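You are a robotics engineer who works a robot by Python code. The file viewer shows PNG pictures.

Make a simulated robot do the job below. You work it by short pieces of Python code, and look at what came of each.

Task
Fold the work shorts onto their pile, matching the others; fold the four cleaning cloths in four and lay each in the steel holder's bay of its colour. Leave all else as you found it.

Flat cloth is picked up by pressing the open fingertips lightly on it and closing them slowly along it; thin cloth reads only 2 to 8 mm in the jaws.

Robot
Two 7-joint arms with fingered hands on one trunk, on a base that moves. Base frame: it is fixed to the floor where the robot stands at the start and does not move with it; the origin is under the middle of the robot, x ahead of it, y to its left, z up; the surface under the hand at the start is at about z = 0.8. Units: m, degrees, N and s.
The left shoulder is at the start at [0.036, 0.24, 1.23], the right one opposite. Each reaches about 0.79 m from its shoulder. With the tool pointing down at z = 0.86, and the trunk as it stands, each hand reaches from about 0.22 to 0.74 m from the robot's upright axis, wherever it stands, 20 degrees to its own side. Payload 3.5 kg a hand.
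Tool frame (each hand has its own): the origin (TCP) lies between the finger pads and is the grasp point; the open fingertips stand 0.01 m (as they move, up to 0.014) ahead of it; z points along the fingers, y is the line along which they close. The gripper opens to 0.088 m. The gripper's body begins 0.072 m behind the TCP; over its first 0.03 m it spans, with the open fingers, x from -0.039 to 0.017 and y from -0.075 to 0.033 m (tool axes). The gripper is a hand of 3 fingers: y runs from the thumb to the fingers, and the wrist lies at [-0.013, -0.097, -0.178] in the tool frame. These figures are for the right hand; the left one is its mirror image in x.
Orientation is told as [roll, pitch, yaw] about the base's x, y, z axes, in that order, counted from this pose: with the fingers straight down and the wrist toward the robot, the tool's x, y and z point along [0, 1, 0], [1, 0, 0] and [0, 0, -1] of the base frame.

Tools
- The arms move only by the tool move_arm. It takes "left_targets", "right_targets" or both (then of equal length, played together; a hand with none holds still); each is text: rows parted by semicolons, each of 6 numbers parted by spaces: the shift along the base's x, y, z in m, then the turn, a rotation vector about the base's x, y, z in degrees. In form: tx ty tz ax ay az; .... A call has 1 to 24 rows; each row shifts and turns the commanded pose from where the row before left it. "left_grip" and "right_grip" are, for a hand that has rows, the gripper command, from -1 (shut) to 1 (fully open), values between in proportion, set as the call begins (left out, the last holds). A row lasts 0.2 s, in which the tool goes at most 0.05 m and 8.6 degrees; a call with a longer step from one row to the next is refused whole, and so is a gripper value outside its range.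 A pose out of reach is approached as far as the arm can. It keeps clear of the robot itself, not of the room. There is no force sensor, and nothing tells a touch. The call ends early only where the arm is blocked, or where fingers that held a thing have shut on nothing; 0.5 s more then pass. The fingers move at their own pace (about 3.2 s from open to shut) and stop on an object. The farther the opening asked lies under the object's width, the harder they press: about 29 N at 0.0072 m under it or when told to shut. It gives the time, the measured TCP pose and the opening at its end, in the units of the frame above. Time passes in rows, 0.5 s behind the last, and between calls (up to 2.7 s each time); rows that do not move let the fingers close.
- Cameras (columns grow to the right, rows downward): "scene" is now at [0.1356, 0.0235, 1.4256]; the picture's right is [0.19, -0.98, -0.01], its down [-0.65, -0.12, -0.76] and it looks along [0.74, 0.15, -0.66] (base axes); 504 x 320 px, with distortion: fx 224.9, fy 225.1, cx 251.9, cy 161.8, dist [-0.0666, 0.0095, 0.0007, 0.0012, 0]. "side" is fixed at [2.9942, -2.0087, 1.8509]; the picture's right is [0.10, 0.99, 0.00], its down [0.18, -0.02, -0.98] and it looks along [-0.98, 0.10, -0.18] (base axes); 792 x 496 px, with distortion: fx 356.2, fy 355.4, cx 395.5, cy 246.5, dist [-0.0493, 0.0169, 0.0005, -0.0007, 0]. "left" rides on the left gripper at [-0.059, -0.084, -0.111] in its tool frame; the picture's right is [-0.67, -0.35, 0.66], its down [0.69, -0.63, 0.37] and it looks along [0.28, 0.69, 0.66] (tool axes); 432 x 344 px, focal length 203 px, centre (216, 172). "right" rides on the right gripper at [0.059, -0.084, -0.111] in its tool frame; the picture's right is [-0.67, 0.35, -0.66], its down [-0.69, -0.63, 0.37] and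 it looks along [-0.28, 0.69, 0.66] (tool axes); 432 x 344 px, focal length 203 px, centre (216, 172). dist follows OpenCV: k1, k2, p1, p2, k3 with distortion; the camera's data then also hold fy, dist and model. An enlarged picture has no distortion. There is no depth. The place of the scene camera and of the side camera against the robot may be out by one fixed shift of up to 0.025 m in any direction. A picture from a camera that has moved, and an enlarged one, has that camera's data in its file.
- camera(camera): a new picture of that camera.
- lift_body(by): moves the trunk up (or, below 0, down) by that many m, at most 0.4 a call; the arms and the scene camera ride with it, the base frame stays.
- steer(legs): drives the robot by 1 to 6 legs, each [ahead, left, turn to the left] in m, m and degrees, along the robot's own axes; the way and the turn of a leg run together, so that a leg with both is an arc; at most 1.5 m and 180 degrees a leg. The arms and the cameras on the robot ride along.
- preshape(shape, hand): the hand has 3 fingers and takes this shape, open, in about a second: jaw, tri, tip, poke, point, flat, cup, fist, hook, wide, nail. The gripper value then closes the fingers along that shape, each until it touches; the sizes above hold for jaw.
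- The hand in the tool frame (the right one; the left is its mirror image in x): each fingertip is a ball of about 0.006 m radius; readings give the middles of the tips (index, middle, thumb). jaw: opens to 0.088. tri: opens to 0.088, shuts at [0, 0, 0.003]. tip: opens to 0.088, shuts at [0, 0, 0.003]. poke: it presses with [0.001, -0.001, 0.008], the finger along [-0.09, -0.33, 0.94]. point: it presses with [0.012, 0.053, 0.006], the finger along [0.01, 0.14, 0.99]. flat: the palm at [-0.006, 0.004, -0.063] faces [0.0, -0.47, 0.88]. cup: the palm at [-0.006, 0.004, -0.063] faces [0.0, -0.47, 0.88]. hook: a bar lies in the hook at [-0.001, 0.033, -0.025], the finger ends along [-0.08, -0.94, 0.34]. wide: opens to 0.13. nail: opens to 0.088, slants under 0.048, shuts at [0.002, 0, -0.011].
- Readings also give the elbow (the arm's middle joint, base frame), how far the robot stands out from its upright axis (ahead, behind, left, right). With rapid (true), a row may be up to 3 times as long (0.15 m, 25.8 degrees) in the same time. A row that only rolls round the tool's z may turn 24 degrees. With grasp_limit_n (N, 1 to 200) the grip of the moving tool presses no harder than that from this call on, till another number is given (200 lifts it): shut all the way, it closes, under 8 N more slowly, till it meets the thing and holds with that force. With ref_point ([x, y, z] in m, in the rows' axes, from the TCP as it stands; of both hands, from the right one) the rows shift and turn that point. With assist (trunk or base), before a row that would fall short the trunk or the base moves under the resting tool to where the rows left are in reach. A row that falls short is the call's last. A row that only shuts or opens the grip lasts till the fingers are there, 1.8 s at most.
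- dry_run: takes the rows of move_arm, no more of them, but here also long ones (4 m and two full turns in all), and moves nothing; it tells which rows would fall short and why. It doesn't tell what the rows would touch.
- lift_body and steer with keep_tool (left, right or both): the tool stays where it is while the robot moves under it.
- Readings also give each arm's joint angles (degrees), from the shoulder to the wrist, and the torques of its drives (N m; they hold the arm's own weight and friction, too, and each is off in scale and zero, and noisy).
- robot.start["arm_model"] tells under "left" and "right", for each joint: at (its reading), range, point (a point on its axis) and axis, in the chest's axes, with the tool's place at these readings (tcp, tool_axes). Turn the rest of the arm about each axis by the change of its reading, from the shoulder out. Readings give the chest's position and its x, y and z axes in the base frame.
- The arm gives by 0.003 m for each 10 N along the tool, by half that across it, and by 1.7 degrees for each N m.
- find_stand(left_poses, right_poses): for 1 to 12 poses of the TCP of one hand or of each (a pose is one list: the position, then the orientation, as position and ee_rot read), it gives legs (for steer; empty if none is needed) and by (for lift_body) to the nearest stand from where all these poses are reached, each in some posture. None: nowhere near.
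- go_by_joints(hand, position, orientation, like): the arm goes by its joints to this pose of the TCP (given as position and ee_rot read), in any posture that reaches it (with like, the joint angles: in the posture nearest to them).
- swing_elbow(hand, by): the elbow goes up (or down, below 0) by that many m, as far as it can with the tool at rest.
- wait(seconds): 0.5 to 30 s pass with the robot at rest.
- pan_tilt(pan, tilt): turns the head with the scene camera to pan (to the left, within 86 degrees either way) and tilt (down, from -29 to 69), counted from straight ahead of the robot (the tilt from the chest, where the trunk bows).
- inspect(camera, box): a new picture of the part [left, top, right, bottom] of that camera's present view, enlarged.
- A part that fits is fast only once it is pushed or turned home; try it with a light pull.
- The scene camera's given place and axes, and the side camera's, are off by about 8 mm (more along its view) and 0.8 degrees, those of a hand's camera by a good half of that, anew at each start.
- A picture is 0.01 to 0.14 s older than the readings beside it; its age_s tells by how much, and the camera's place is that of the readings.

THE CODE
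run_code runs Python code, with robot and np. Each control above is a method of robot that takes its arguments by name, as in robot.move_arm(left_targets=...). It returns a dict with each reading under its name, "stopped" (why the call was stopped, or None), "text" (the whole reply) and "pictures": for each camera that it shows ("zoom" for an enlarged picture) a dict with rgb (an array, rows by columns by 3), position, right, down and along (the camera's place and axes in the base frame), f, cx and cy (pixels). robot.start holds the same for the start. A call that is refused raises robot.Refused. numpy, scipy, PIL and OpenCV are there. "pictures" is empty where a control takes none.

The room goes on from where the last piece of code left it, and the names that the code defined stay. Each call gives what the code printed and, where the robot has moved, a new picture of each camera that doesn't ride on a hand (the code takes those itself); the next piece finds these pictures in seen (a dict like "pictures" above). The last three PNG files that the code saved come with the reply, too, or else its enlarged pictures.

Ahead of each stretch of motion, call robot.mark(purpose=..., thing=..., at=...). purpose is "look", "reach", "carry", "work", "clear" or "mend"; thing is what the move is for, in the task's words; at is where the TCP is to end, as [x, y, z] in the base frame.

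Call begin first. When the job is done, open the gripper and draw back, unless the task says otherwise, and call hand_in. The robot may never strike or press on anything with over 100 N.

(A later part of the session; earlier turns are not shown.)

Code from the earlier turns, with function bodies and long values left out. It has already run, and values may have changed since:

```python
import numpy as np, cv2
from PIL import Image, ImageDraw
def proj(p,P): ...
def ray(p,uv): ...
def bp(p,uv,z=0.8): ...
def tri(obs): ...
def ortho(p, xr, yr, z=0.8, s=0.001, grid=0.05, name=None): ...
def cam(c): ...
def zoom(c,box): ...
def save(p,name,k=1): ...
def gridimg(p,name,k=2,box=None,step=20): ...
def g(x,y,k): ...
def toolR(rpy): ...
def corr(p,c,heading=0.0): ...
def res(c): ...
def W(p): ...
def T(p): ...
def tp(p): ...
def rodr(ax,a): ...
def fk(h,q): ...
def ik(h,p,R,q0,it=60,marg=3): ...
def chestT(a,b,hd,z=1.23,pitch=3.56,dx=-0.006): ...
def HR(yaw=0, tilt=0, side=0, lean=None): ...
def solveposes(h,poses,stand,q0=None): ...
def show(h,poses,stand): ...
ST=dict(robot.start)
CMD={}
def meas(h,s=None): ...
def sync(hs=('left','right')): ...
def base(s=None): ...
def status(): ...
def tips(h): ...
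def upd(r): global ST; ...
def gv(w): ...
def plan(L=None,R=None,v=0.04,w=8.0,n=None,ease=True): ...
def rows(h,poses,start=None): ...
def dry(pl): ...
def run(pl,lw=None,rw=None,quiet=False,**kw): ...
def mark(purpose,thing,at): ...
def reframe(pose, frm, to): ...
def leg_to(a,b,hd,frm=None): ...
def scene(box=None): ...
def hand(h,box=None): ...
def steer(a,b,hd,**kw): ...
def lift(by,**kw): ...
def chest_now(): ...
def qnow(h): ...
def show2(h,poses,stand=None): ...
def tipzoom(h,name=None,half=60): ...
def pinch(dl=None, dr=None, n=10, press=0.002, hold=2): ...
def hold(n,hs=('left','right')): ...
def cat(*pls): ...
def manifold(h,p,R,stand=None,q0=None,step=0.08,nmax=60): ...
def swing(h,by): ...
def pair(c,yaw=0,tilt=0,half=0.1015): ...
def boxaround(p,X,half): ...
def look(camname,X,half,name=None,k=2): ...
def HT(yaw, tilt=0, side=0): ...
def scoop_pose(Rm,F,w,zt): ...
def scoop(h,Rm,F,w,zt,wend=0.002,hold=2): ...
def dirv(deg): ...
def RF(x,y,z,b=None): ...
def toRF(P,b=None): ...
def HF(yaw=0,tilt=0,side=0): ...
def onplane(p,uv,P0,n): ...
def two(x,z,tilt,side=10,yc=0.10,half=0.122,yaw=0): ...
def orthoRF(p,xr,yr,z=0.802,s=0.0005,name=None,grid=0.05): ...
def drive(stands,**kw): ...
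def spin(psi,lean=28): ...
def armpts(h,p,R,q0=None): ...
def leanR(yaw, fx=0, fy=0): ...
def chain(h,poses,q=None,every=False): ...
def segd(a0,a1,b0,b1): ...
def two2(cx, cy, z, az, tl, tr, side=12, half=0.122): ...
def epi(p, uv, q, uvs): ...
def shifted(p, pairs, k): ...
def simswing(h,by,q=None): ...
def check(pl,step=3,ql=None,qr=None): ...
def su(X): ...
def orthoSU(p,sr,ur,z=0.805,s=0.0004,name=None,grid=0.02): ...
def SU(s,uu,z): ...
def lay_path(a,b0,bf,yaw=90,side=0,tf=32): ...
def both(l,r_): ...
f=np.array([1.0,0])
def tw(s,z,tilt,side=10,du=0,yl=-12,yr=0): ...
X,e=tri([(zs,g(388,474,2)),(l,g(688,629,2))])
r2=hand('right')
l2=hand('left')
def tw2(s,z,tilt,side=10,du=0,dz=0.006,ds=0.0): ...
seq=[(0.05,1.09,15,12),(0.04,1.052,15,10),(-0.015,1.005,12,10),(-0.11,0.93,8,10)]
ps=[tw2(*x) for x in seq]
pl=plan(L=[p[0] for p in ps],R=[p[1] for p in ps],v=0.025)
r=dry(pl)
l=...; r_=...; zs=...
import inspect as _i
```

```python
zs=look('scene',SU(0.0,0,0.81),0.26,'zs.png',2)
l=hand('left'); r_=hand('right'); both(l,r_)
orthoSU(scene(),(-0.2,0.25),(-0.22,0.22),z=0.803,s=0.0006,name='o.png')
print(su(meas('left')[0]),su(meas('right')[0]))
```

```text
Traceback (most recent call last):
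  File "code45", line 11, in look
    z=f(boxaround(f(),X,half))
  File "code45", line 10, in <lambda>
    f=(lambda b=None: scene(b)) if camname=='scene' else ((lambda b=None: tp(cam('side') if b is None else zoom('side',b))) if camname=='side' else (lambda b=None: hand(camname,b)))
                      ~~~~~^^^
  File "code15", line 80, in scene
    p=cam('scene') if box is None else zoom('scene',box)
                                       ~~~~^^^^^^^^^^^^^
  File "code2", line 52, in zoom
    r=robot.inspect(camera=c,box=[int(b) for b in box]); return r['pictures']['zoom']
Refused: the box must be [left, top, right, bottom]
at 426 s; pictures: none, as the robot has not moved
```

```python
zs=look('scene',SU(0.0,0,0.81),80,'zs.png',2)
l=hand('left'); r_=hand('right'); both(l,r_)
orthoSU(scene(),(-0.2,0.25),(-0.22,0.22),z=0.803,s=0.0006,name='o.png')
print(su(meas('left')[0]),su(meas('right')[0]))
```

```text
[-0.11   0.124  0.936] [-0.111 -0.124  0.925]
at 426 s; pictures: zs.png, m.png, o.png
```

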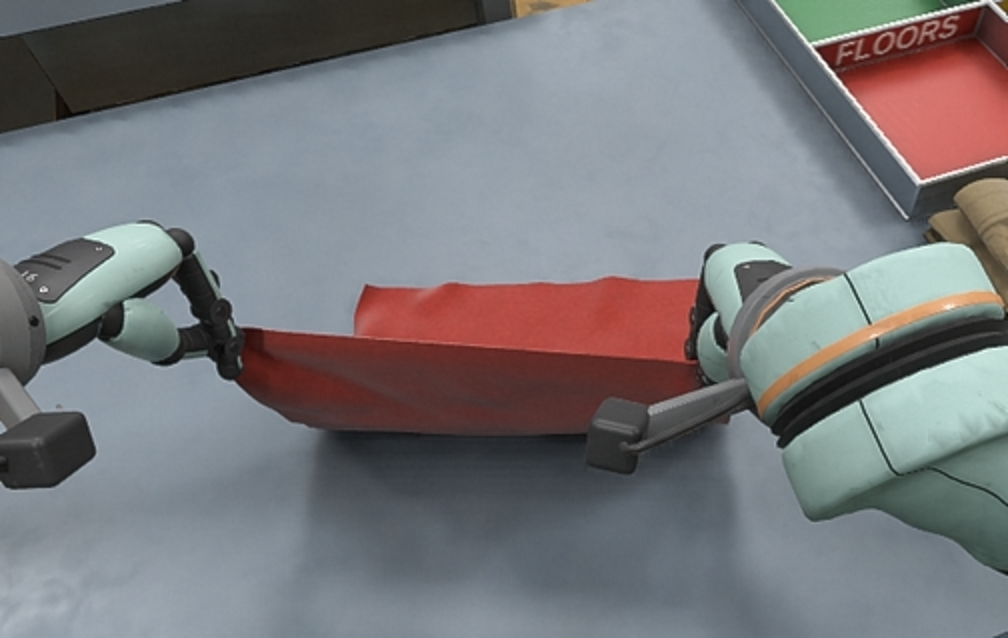

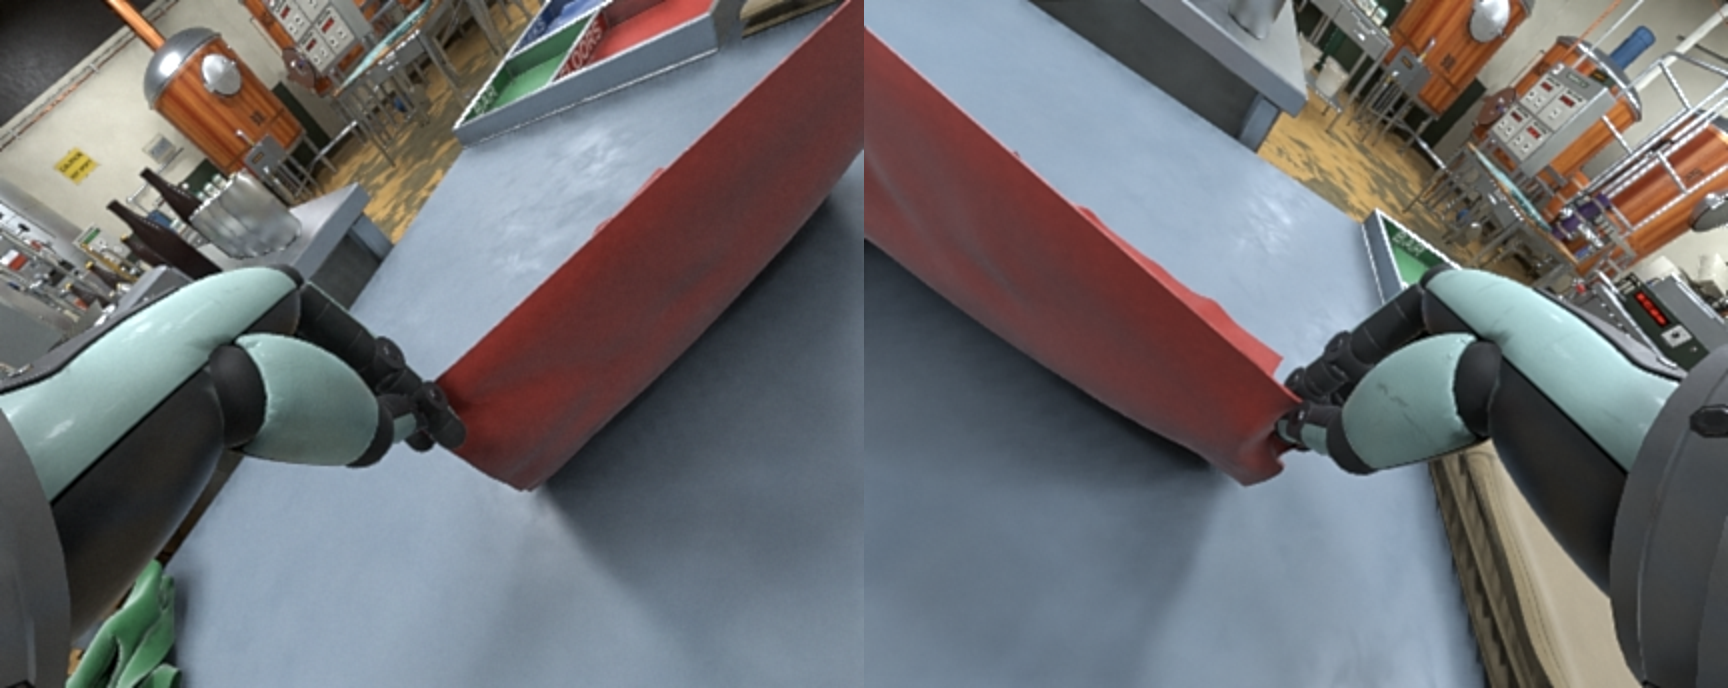

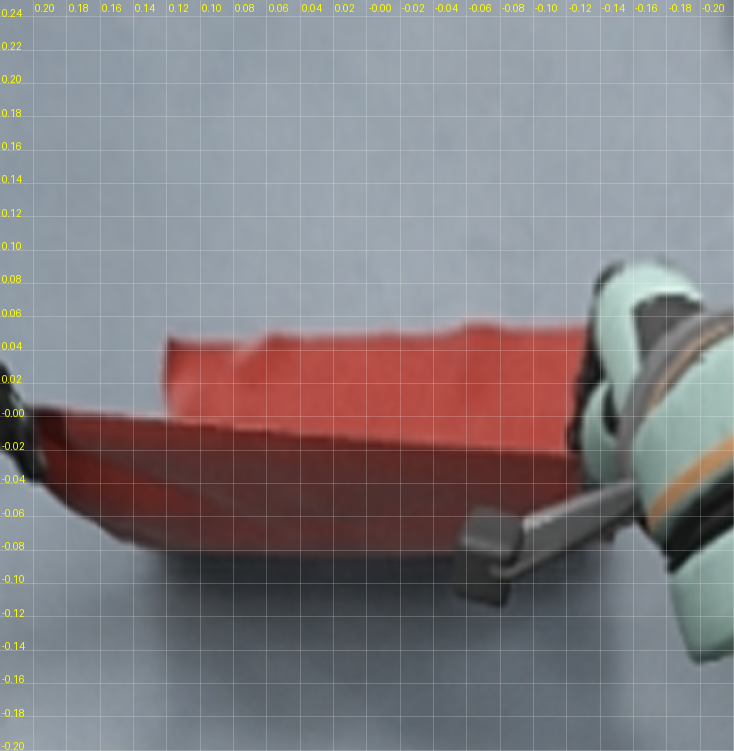

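```python
print('R far',su(bp(r_,g(1283-864,358,2),0.802)), 'scene L',su(bp(zs,g(366,286,2),0.803)),su(bp(zs,g(540,283,2),0.802)),su(bp(zs,g(695,280,2),0.802)))
print('l cam',su(bp(l,g(662,168,2),0.802)), 'r cam left corner', su(bp(r_,g(1018-864,151,2),0.805)))
print('fold line L',su(bp(l,g(535,488,2),0.803)),'R',su(bp(r_,g(1215-864,465,2),0.803)))
c,Rc=chest_now()
seq=[tw2(-0.05,0.895,0,10,-0.008,0.004,0.002),tw2(-0.005,0.85,-12,10,-0.010,0.002,0.003),tw2(0.04,0.821,-22,10,-0.011,0.0,0.003)]
pl=plan(L=[x[0] for x in seq],R=[x[1] for x in seq],v=0.018)
check(pl,3)
print('swung')
check(pl,3,qr=simswing('right',0.1))
```

```text
R far [ 0.064 -0.144  0.802] scene L [0.045 0.118 0.803] [ 0.05  -0.012  0.802] [ 0.053 -0.13   0.802]
l cam [ 0.06  -0.145  0.802] r cam left corner [0.061 0.119 0.805]
fold line L [-0.072  0.128  0.803] R [-0.064 -0.136  0.803]
0 d 0.249 arms 0.27 L 0.000 [ 56.  85. -56. 138.  57. -62.  92.] [0.2  0.51 1.14] R 0.000 [  46.   27.  -41.  129.   60. -130.  114.] [ 0.27 -0.33  0.93]
3 d 0.249 arms 0.27 L 0.000 [ 60.  76. -60. 124.  66. -60.  82.] [0.24 0.49 1.12] R 0.000 [  49.   28.  -39.  118.   61. -117.  104.] [ 0.28 -0.33  0.94]
6 d 0.249 arms 0.27 L 0.000 [ 65.  68. -65. 107.  79. -59.  68.] [0.27 0.47 1.1 ] R 0.000 [  52.   27.  -38.  102.   66. -109.   94.] [ 0.3  -0.32  0.95]
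9 d 0.249 arms 0.27 L 0.000 [ 69.  57. -67.  85.  96. -63.  52.] [0.31 0.43 1.08] R 0.000 [  57.   23.  -37.   82.   71. -103.   82.] [ 0.32 -0.29  0.97]
11 d 0.249 arms 0.27 L 0.000 [ 71.  50. -67.  71. 104. -67.  44.] [0.33 0.39 1.07] R 0.000 [  62.   20.  -36.   68.   74. -100.   74.] [ 0.33 -0.27  0.98]
swung
0 d 0.249 arms 0.27 L 0.000 [ 56.  85. -56. 138.  57. -62.  92.] [0.2  0.51 1.14] R 0.000 [  64.   42.  -59.  130.   65. -116.  129.] [ 0.32 -0.37  1.02]
3 d 0.249 arms 0.27 L 0.000 [ 60.  76. -60. 124.  66. -60.  82.] [0.24 0.49 1.12] R 0.000 [  64.   42.  -57.  118.   66. -103.  116.] [ 0.32 -0.37  1.03]
6 d 0.249 arms 0.27 L 0.000 [ 65.  68. -65. 107.  79. -59.  68.] [0.27 0.47 1.1 ] R 0.000 [ 65.  39. -57. 103.  71. -94. 102.] [ 0.33 -0.36  1.02]
9 d 0.249 arms 0.27 L 0.000 [ 69.  57. -67.  85.  96. -63.  52.] [0.31 0.43 1.08] R 0.000 [ 68.  33. -56.  82.  80. -89.  87.] [ 0.34 -0.32  1.02]
11 d 0.249 arms 0.27 L 0.000 [ 71.  50. -67.  71. 104. -67.  44.] [0.33 0.39 1.07] R 0.000 [ 70.  28. -55.  68.  85. -88.  77.] [ 0.35 -0.3   1.03]
at 426 s; pictures: none, as the robot has not moved
```

```python
mark('work','red cleaning cloth (first fold)',SU(0.046,-0.13,0.821))
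swing('right',0.08)
seq=[tw2(-0.05,0.897,0,10,-0.004,0.004,0.002),tw2(-0.003,0.852,-12,10,-0.007,0.002,0.003),tw2(0.045,0.822,-22,10,-0.007,0.0,0.003)]
run(plan(L=[x[0] for x in seq],R=[x[1] for x in seq],v=[0.02,0.018,0.014]))
zs=look('scene',SU(0.0,0,0.81),60,'zs.png',2)
l=hand('left'); r_=hand('right'); both(l,r_)
orthoSU(scene(),(-0.2,0.25),(-0.22,0.22),z=0.806,s=0.0006,name='o.png')
```

```text
t 426.6 base [  0.099   0.571 -21.6  ] chest z 1.1377 stopped None
  left [0.5831 0.5988 0.936 ] off [-0.2 -0.2 -0. ] 0.6deg w 0.0 elbow [0.466 0.982 1.145] q [54.8, 87.0, -55.5, 140.7, 55.3, -61.6, 94.2]
  right [0.4915 0.3687 0.9245] off [-0.2  1.2  0.5] 0.5deg w 0.0 elbow [0.26  0.118 1.006] q [60.4, 39.1, -56.1, 132.6, 65.9, -123.1, 130.0]
t 429.7 base [  0.099   0.571 -21.6  ] chest z 1.1386 stopped None
  left [0.7279 0.5345 0.8215] off [ 0.2  0.2 -0.5] 0.4deg w 0.0 elbow [0.548 0.819 1.075] q [70.9, 50.7, -67.1, 70.6, 105.3, -67.3, 42.7]
  right [0.6302 0.3068 0.8238] off [-0.2  1.9  1.8] 0.2deg w 0.0 elbow [0.317 0.175 1.02 ] q [68.9, 25.9, -50.6, 67.5, 82.4, -91.2, 77.2]
at 430 s; pictures: scene, side, zs.png, m.png, o.png
```

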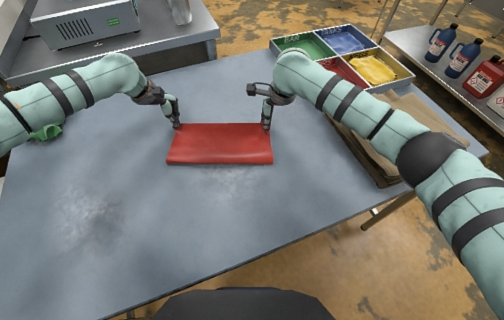

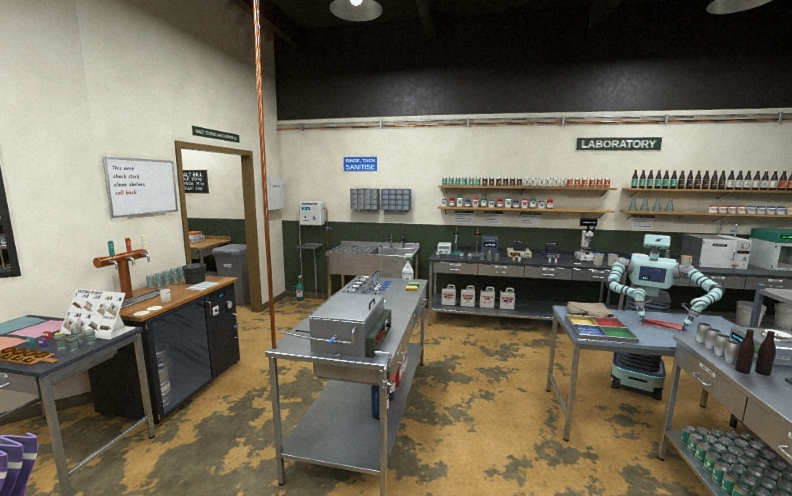

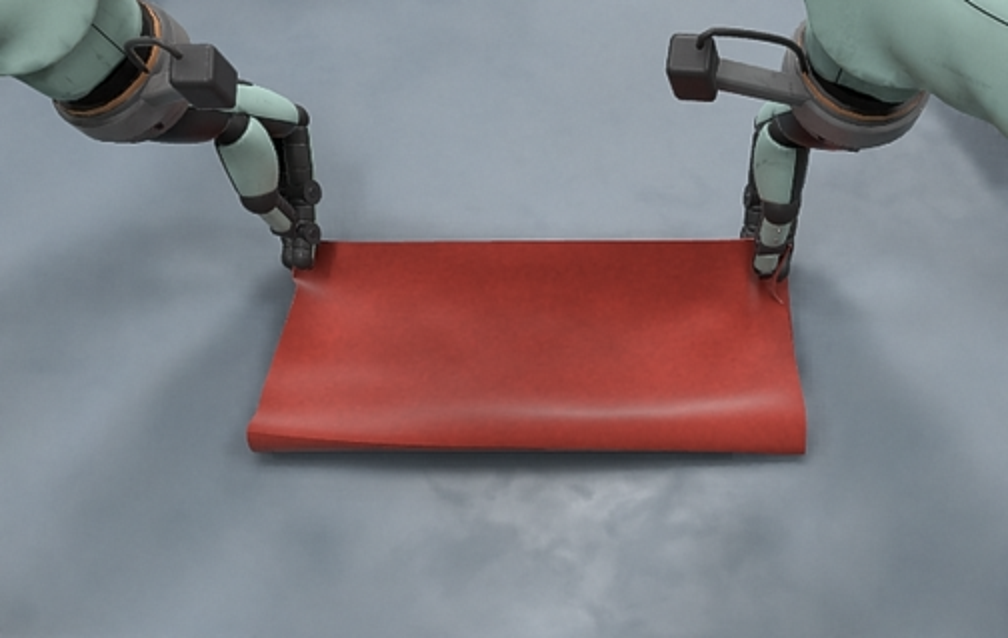

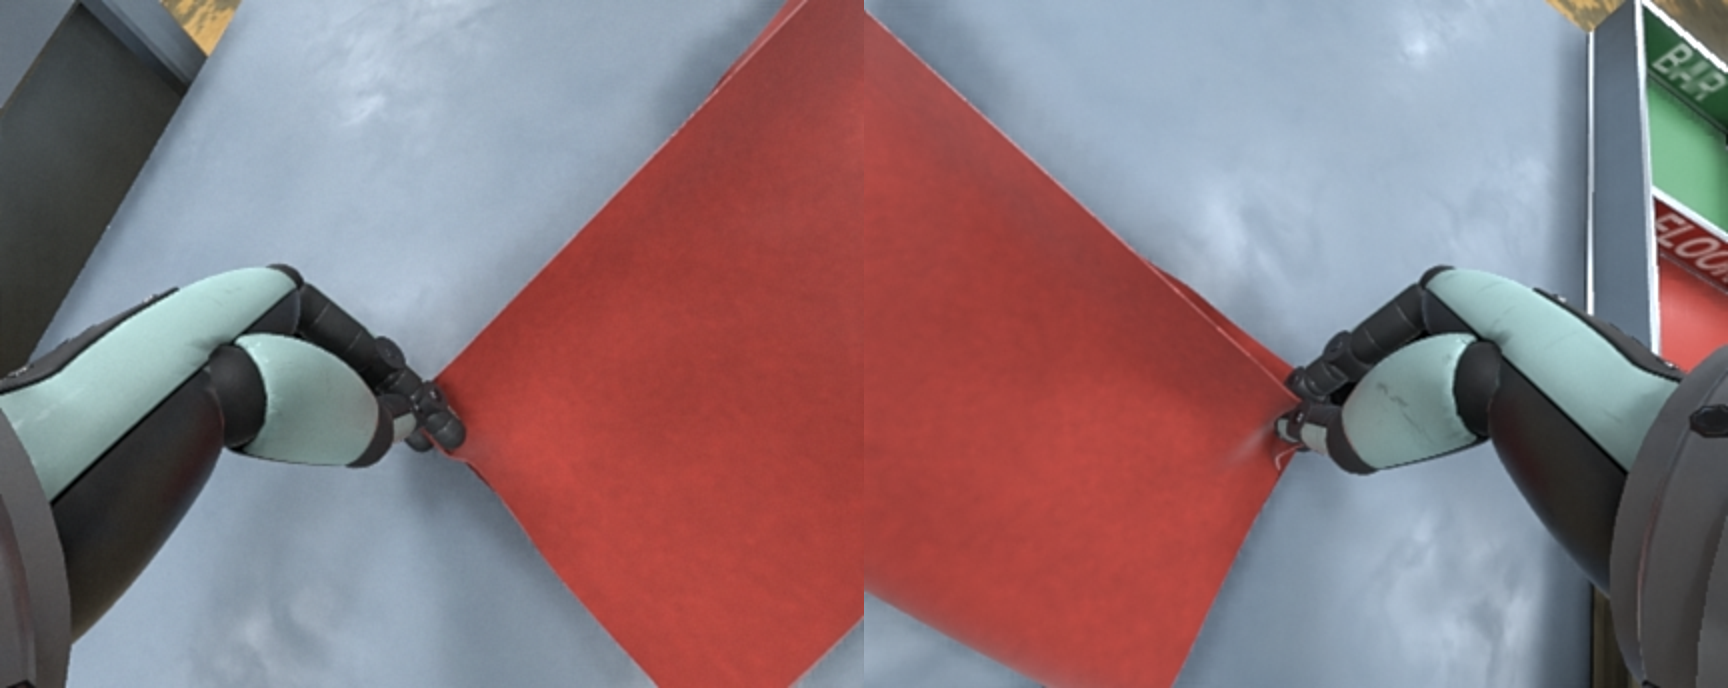

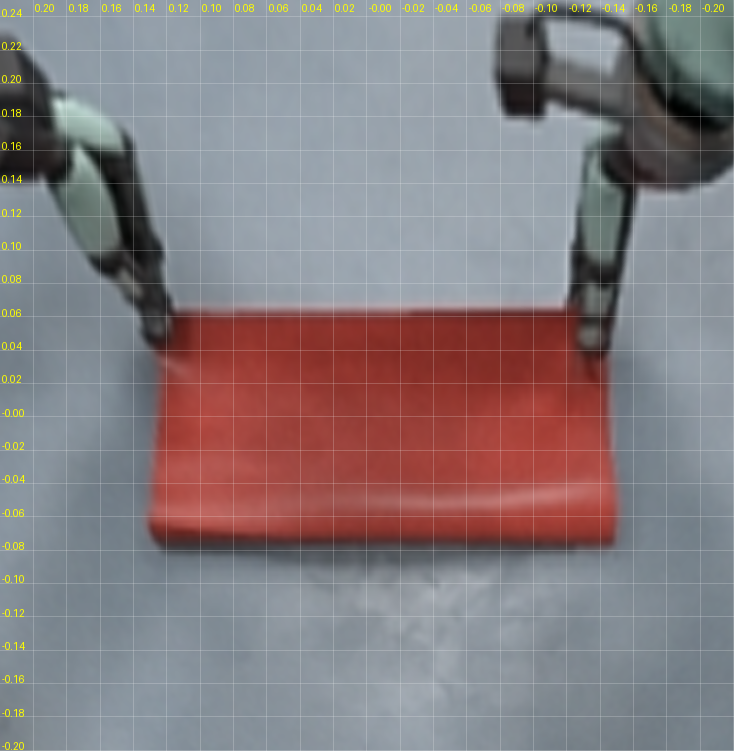

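```python
mark('clear','red cleaning cloth',SU(0.10,-0.13,0.90))
seq=[tw2(0.066,0.823,-22,10,-0.007,0.0,0.003),tw2(0.092,0.828,-20,10,-0.007,0.0,0.003),tw2(0.10,0.875,-12,10,-0.007,0.0,0.003)]
pl=cat(hold(4),plan(L=[x[0] for x in seq],R=[x[1] for x in seq],v=[0.012,0.016,0.03]))
run(pl,lw=0.026,rw=0.026)
zs=look('scene',SU(0.0,0,0.81),60,'zs.png',2)
l=hand('left'); r_=hand('right'); both(l,r_)
orthoSU(scene(),(-0.2,0.25),(-0.22,0.22),z=0.806,s=0.0006,name='o.png')
```

```text
t 433.4 base [  0.099   0.571 -21.6  ] chest z 1.1386 stopped None
  left [0.7793 0.5144 0.8753] off [0.5 0.4 0.3] 0.4deg w 0.0273 elbow [0.554 0.805 1.094] q [75.4, 49.7, -64.3, 66.3, 100.6, -64.3, 40.4]
  right [0.6805 0.2856 0.8759] off [-1.   0.8  0.9] 0.2deg w 0.0252 elbow [0.332 0.18  1.048] q [74.4, 25.7, -48.8, 63.3, 76.2, -86.3, 73.7]
at 433 s; pictures: scene, side, zs.png, m.png, o.png
```

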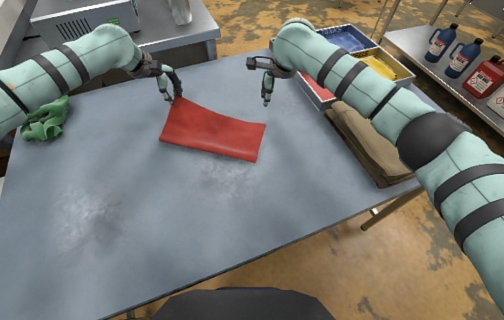

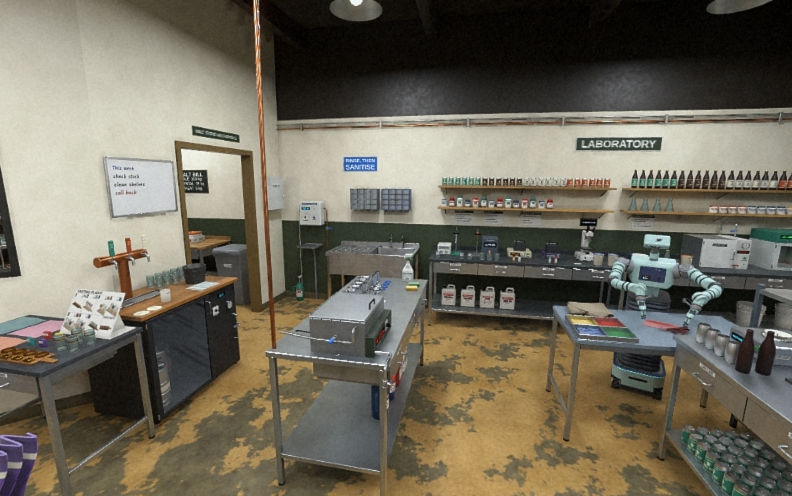

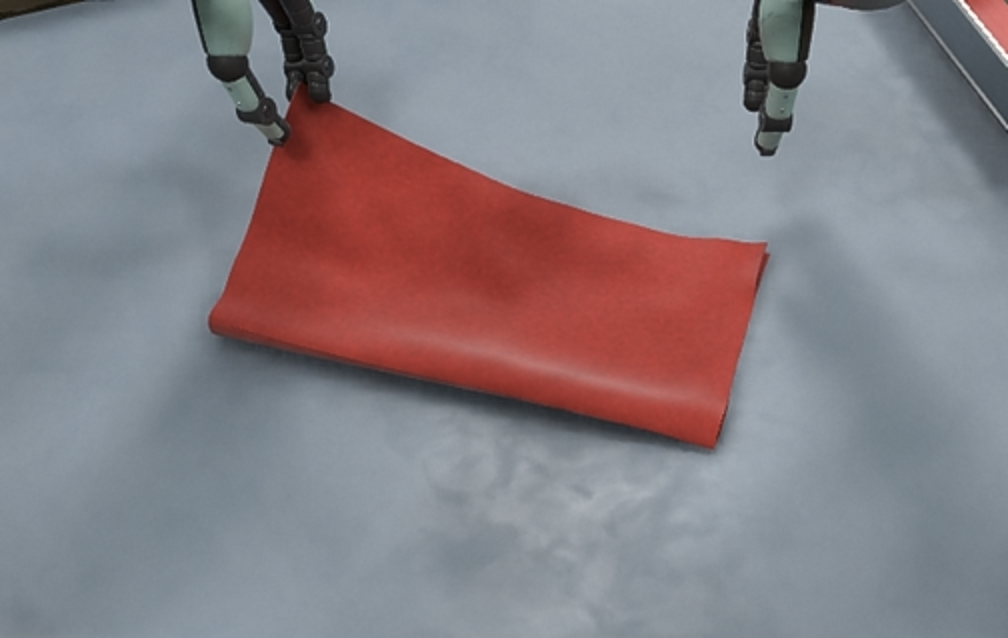

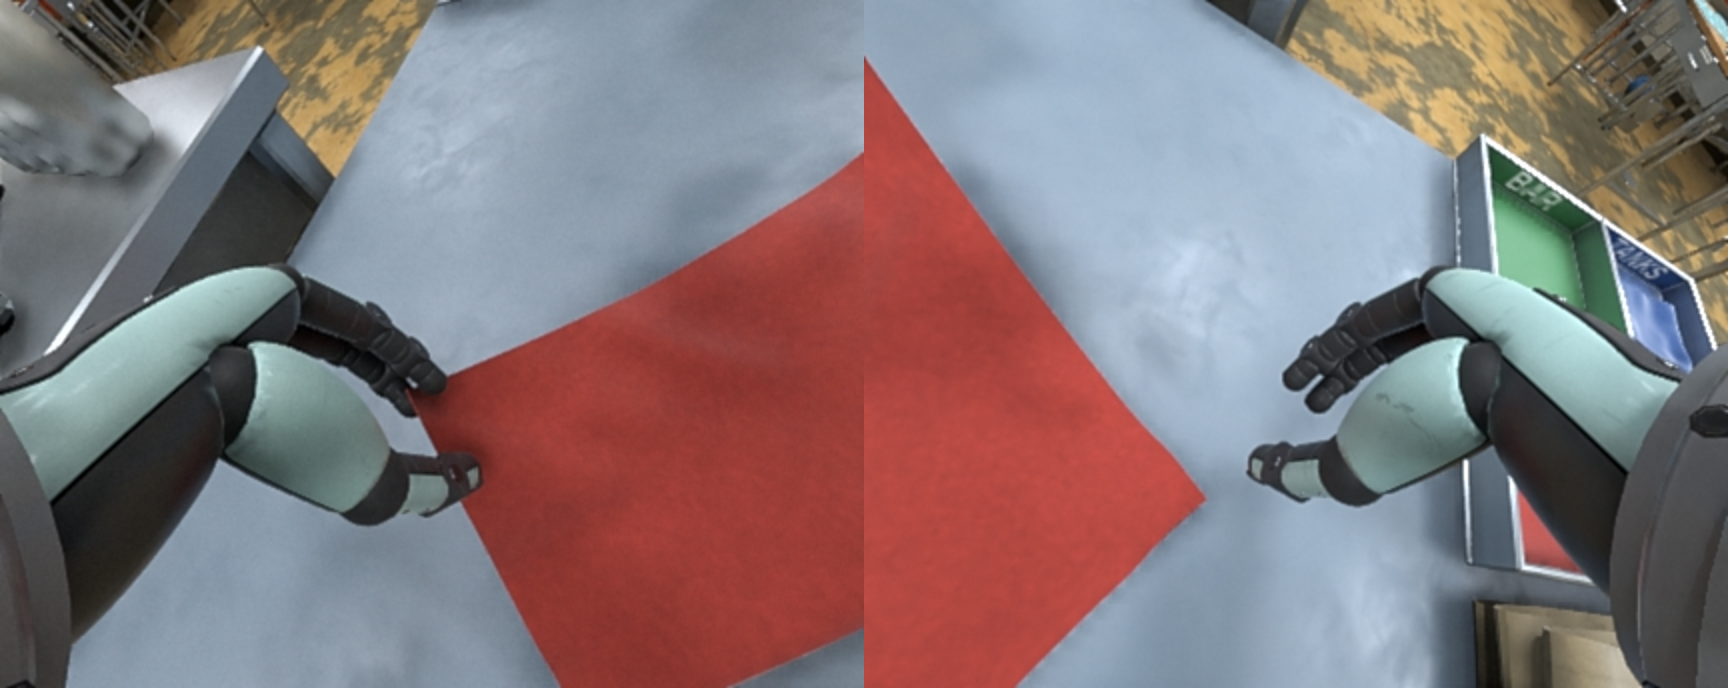

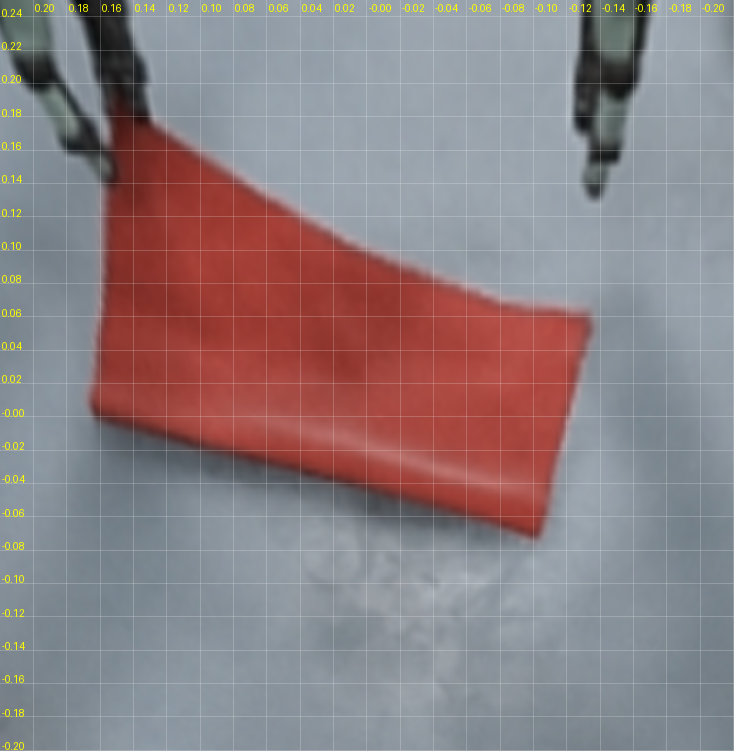

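```python
pL,RL=meas('left')
a1=look('scene',pL,22,'a1.png',2)
a2=look('right',pL,28,'a2.png',2)
a3=look('left',pL+RL[:,1]*0.015,40,'a3.png',2)
print(ST['left_fingertips'])
```

```text
[[-0.0047, 0.0199, 0.0035], [0.0088, 0.0194, 0.0032], [0.0, -0.0198, 0.002]]
at 433 s; pictures: a1.png, a2.png, a3.png
```

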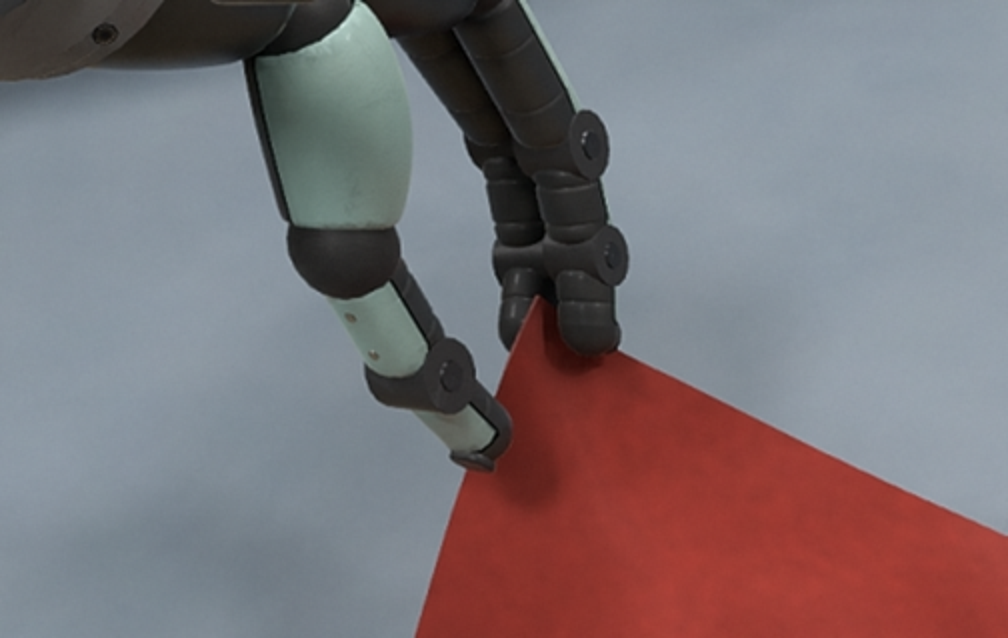

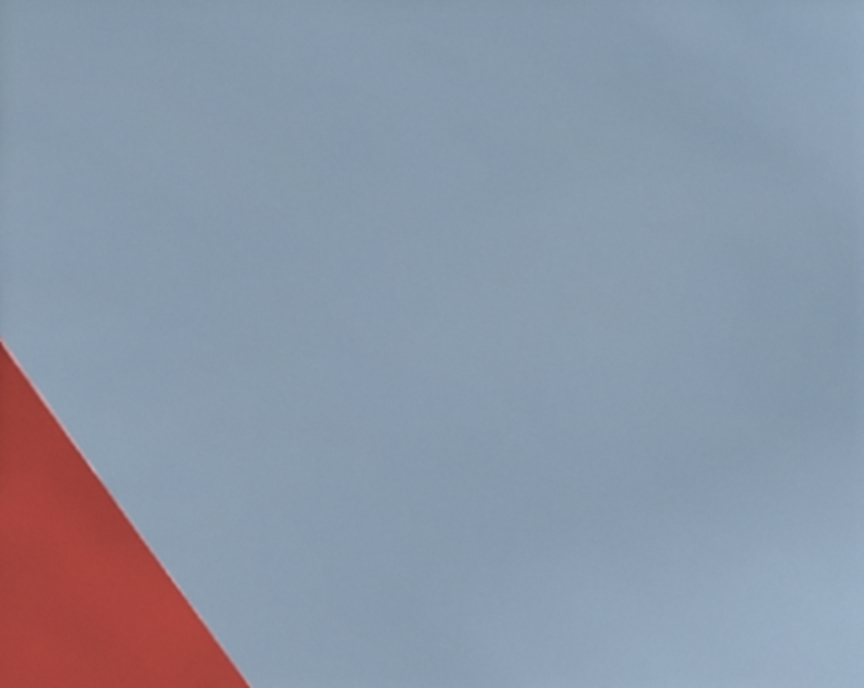

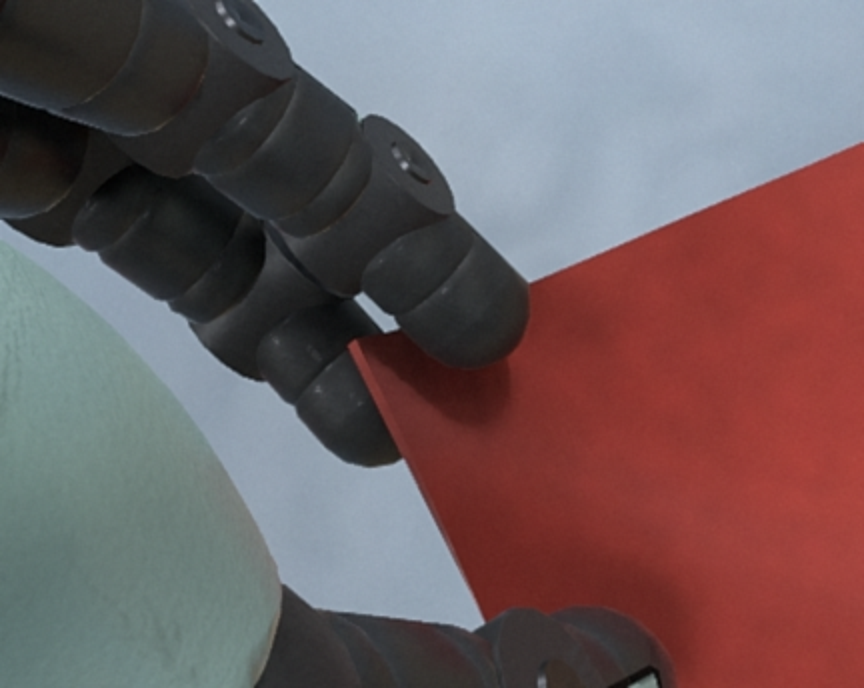

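```python
a4=look('side',SU(0.04,0.02,0.83),20,'a4.png',1.5) if False else look('side',SU(0.04,0.02,0.83),22,'a4.png',2)
a2=hand('right',[0,0,216,172]); save(a2,'a2.png',2)
```

```text
at 433 s; pictures: a4.png, a2.png
```

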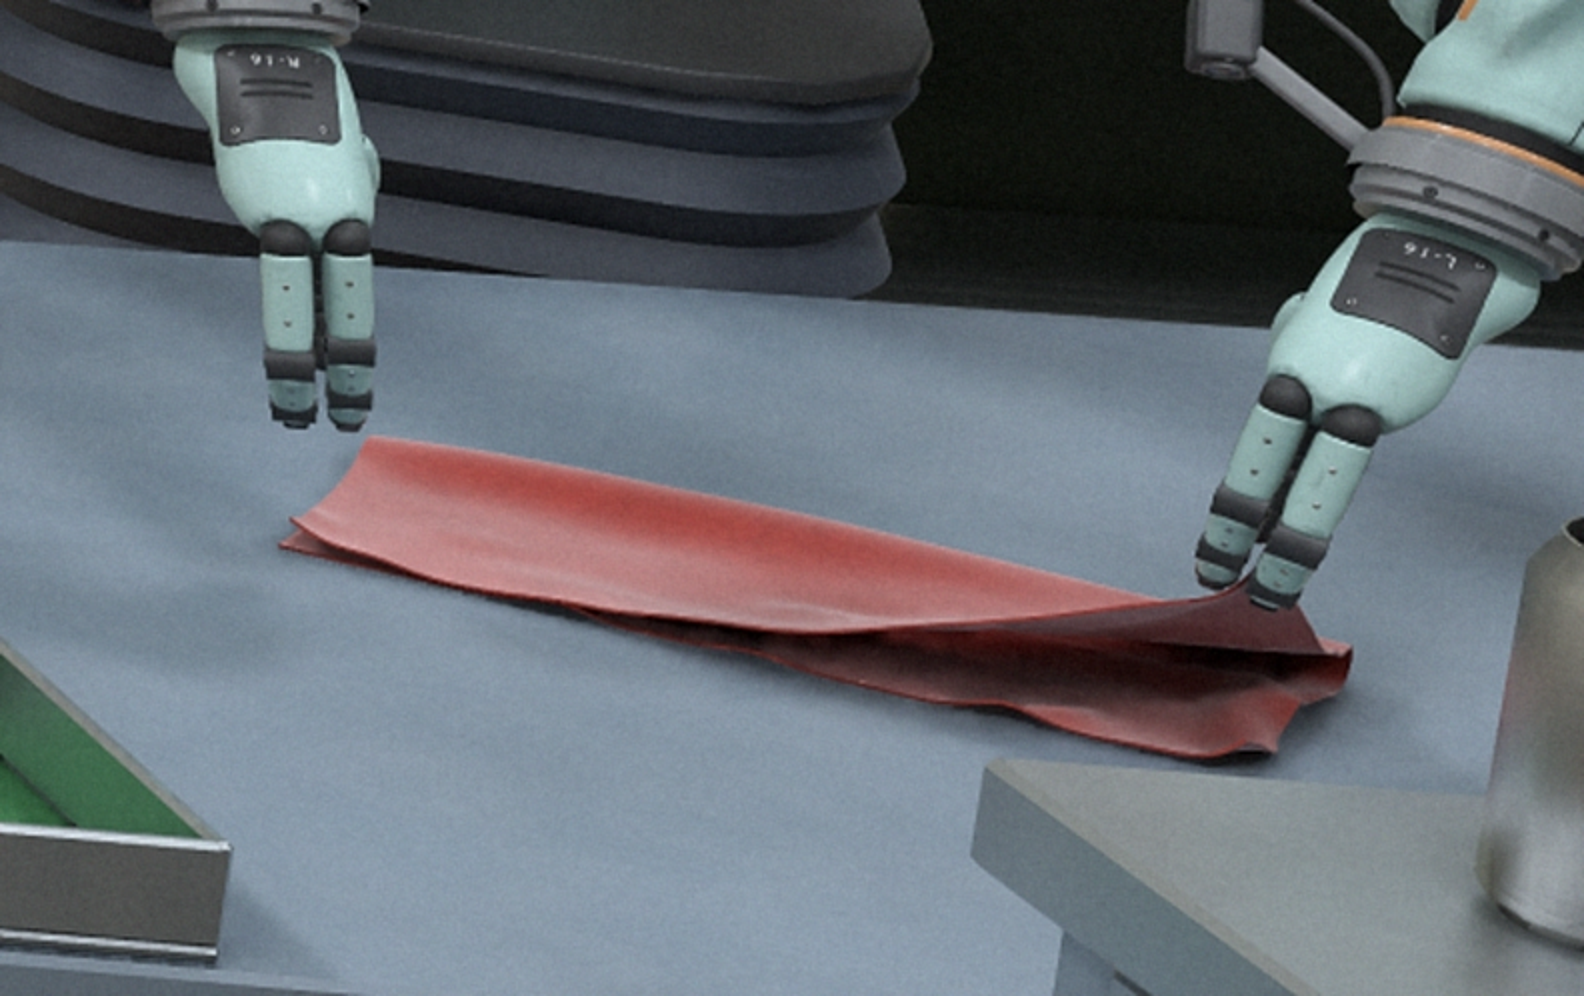

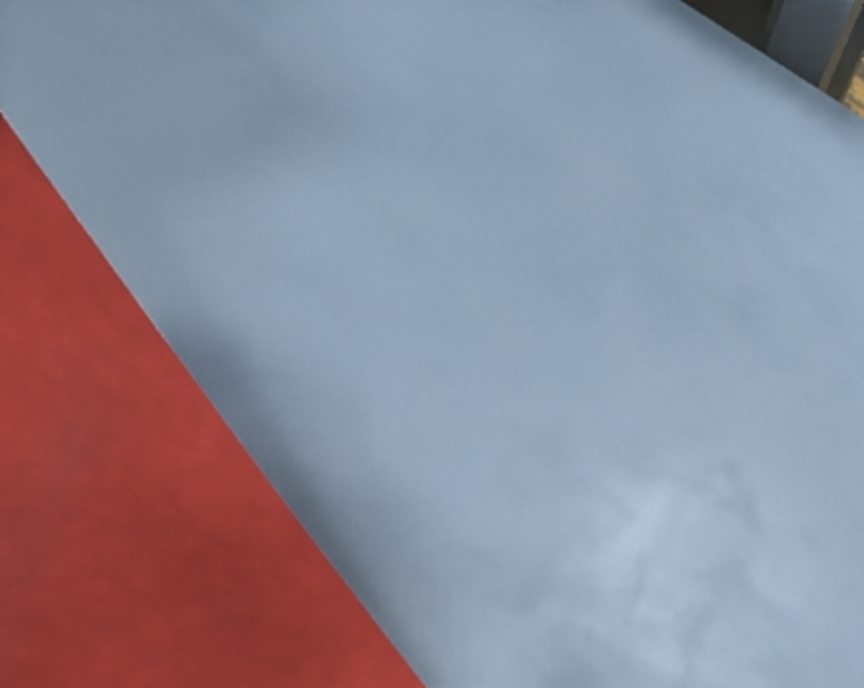

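```python
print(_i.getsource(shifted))
tl=tips('left'); tr=tips('right')
for X in list(tl[:2])+list(tr[:2]): print(su(X),((proj(a4,X)+0.5)*2).round())
a4s=shifted(a4,[(tl[0],(1222,565)),(tl[1],(1276,585)),(tr[0],(348,408)),(tr[1],(292,406))],2)
for n,px,z in [('LL',(1275,750),0.806),('LLb',(1220,757),0.802),('mid',(900,688),0.802),('mid2',(700,645),0.802),('LR',(280,546),0.802),('foldL',(1345,690),0.806),('foldR',(372,437),0.822)]:
    print(n,su(bp(a4s,g(*px,2),z)))
print('scene foldL',su(bp(zs,g(212,328,2),0.812)),'foldR',su(bp(zs,g(716,447,2),0.808)),'cornerR',su(bp(zs,g(768,255,2),0.802)))
print('rcam cornerR', su(bp(r_,g(1205-864,497,2),0.812)))
```

```text
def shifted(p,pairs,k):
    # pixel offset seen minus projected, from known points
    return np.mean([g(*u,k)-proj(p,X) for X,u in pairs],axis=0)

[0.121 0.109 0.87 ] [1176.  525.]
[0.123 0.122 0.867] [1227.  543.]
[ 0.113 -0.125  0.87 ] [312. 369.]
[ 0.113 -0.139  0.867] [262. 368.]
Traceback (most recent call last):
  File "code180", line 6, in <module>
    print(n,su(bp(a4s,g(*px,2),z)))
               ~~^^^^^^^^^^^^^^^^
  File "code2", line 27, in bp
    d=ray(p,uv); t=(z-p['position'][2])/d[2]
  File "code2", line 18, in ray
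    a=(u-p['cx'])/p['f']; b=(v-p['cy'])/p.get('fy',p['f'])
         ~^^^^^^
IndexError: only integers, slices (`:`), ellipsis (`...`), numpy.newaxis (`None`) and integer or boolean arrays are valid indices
at 433 s; pictures: none, as the robot has not moved
```

```python
off=shifted(a4,[(tl[0],(1222,565)),(tl[1],(1276,585))],2); offr=shifted(a4,[(tr[0],(348,408)),(tr[1],(292,406))],2)
print(off,offr)
for n,px,z,o in [('LL',(1275,750),0.806,off),('LLb',(1220,757),0.802,off),('mid',(900,688),0.802,off),('mid2',(700,645),0.802,offr),('LR',(280,546),0.802,offr),('foldL',(1345,690),0.806,off),('foldR',(372,437),0.822,offr)]:
    print(n,su(bp(a4,g(*px,2)-o,z)))
print('scene foldL',su(bp(zs,g(212,328,2),0.812)),'foldR',su(bp(zs,g(716,447,2),0.808)),'cornerR',su(bp(zs,g(768,255,2),0.802)))
print('rcam cornerR', su(bp(r_,g(1205-864,497,2),0.812)))
```

```text
[23.5929 20.6626] [16.5894 19.3164]
LL [0.109 0.131 0.806]
LLb [0.114 0.116 0.802]
mid [0.103 0.033 0.802]
mid2 [ 0.097 -0.017  0.802]
LR [ 0.072 -0.135  0.802]
foldL [0.035 0.157 0.806]
foldR [-0.007 -0.108  0.822]
scene foldL [-0.004  0.159  0.812] foldR [-0.074 -0.105  0.808] cornerR [ 0.057 -0.136  0.802]
rcam cornerR [ 0.069 -0.134  0.812]
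at 433 s; pictures: none, as the robot has not moved
```

```python
pL,RL=CMD['left']
tgt=pL+[0,0,-0.03]+(SU(0.008,0.002,0)-SU(0,0,0))
mark('mend','red cleaning cloth (corner wedged between two fingers)',tgt)
run(plan(L=[(tgt,RL)],v=0.015),quiet=True)
upd(robot.preshape(shape='point',hand='left')); status(); print(ST['left_fingertips'])
zs=look('scene',SU(0.02,0,0.81),60,'zs.png',2)
a4=look('side',SU(0.04,0.02,0.83),22,'a4.png',1)
```

```text
t 436.2 base [  0.099   0.571 -21.6  ] chest z 1.1386 stopped None
  left [0.7872 0.5128 0.8452] off [ 0.3 -0.2  0.2] 0.4deg w 0.0806 elbow [0.552 0.792 1.077] q [73.5, 46.0, -63.9, 60.3, 99.5, -61.5, 35.6]
  right [0.6806 0.2855 0.8758] off [-1.   0.7  0.8] 0.2deg w 0.0252 elbow [0.332 0.18  1.048] q [74.4, 25.7, -48.8, 63.3, 76.2, -86.3, 73.7]
[[-0.0111, 0.0534, -0.0021], [0.0074, -0.0064, -0.0431], [-0.0148, 0.0278, -0.0235]]
at 436 s; pictures: scene, side, zs.png, a4.png
```

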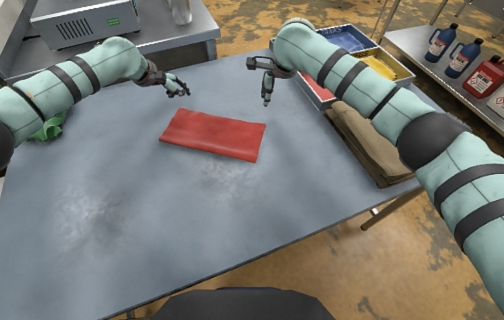

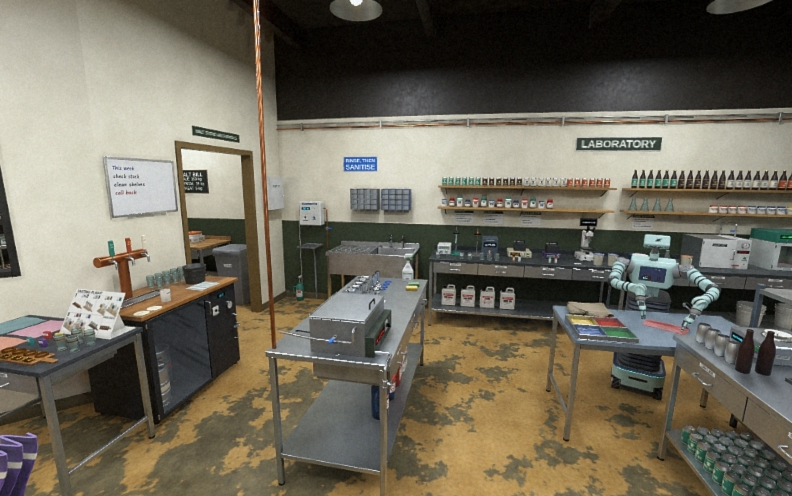

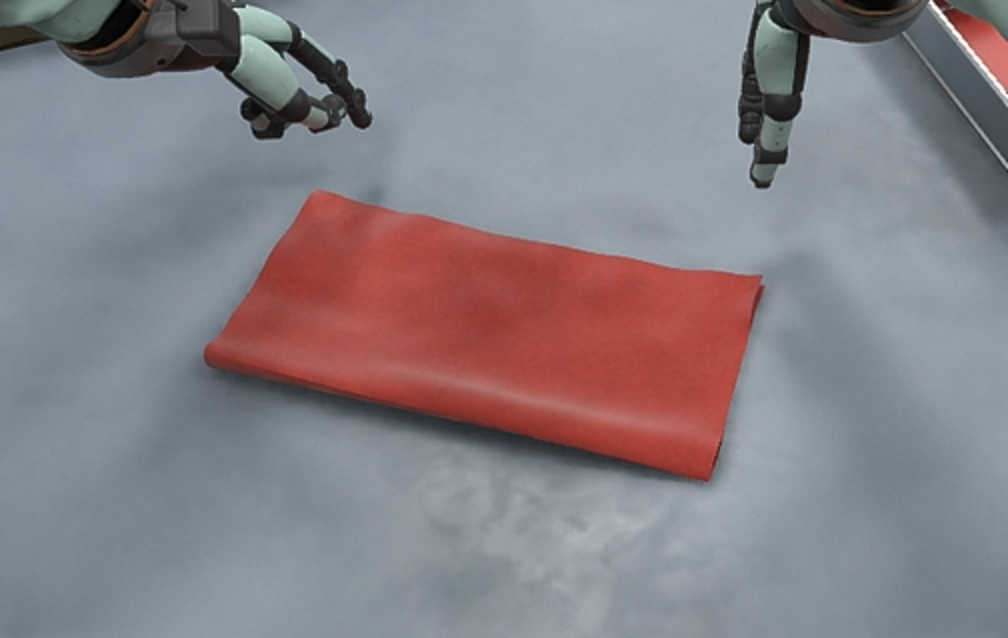

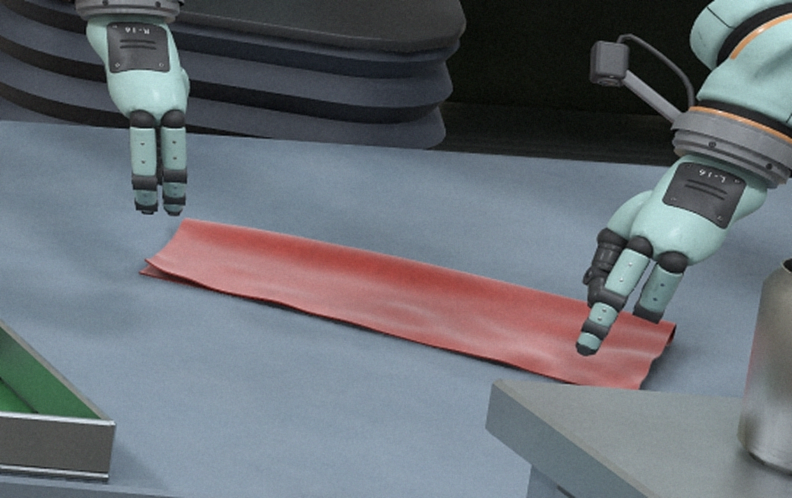

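```python
l=hand('left'); r_=hand('right'); both(l,r_)
az=76; f=np.array([np.cos(np.radians(az-90)),np.sin(np.radians(az-90))]); u=np.array([np.cos(np.radians(az)),np.sin(np.radians(az))]); c0=np.array([0.585,0.09])
A=orthoSU(zs,(-0.1,0.1),(-0.17,0.17),z=0.807,s=0.0004,name='o.png')
B=orthoSU(l,(-0.1,0.1),(-0.17,0.17),z=0.807,s=0.0004); C=orthoSU(r_,(-0.1,0.1),(-0.17,0.17),z=0.807,s=0.0004)
I=Image.new('RGB',(A.width,A.height*2)); I.paste(B,(0,0)); I.paste(C,(0,A.height)); I.save('o2.png')
```

```text
at 436 s; pictures: m.png, o.png, o2.png
```

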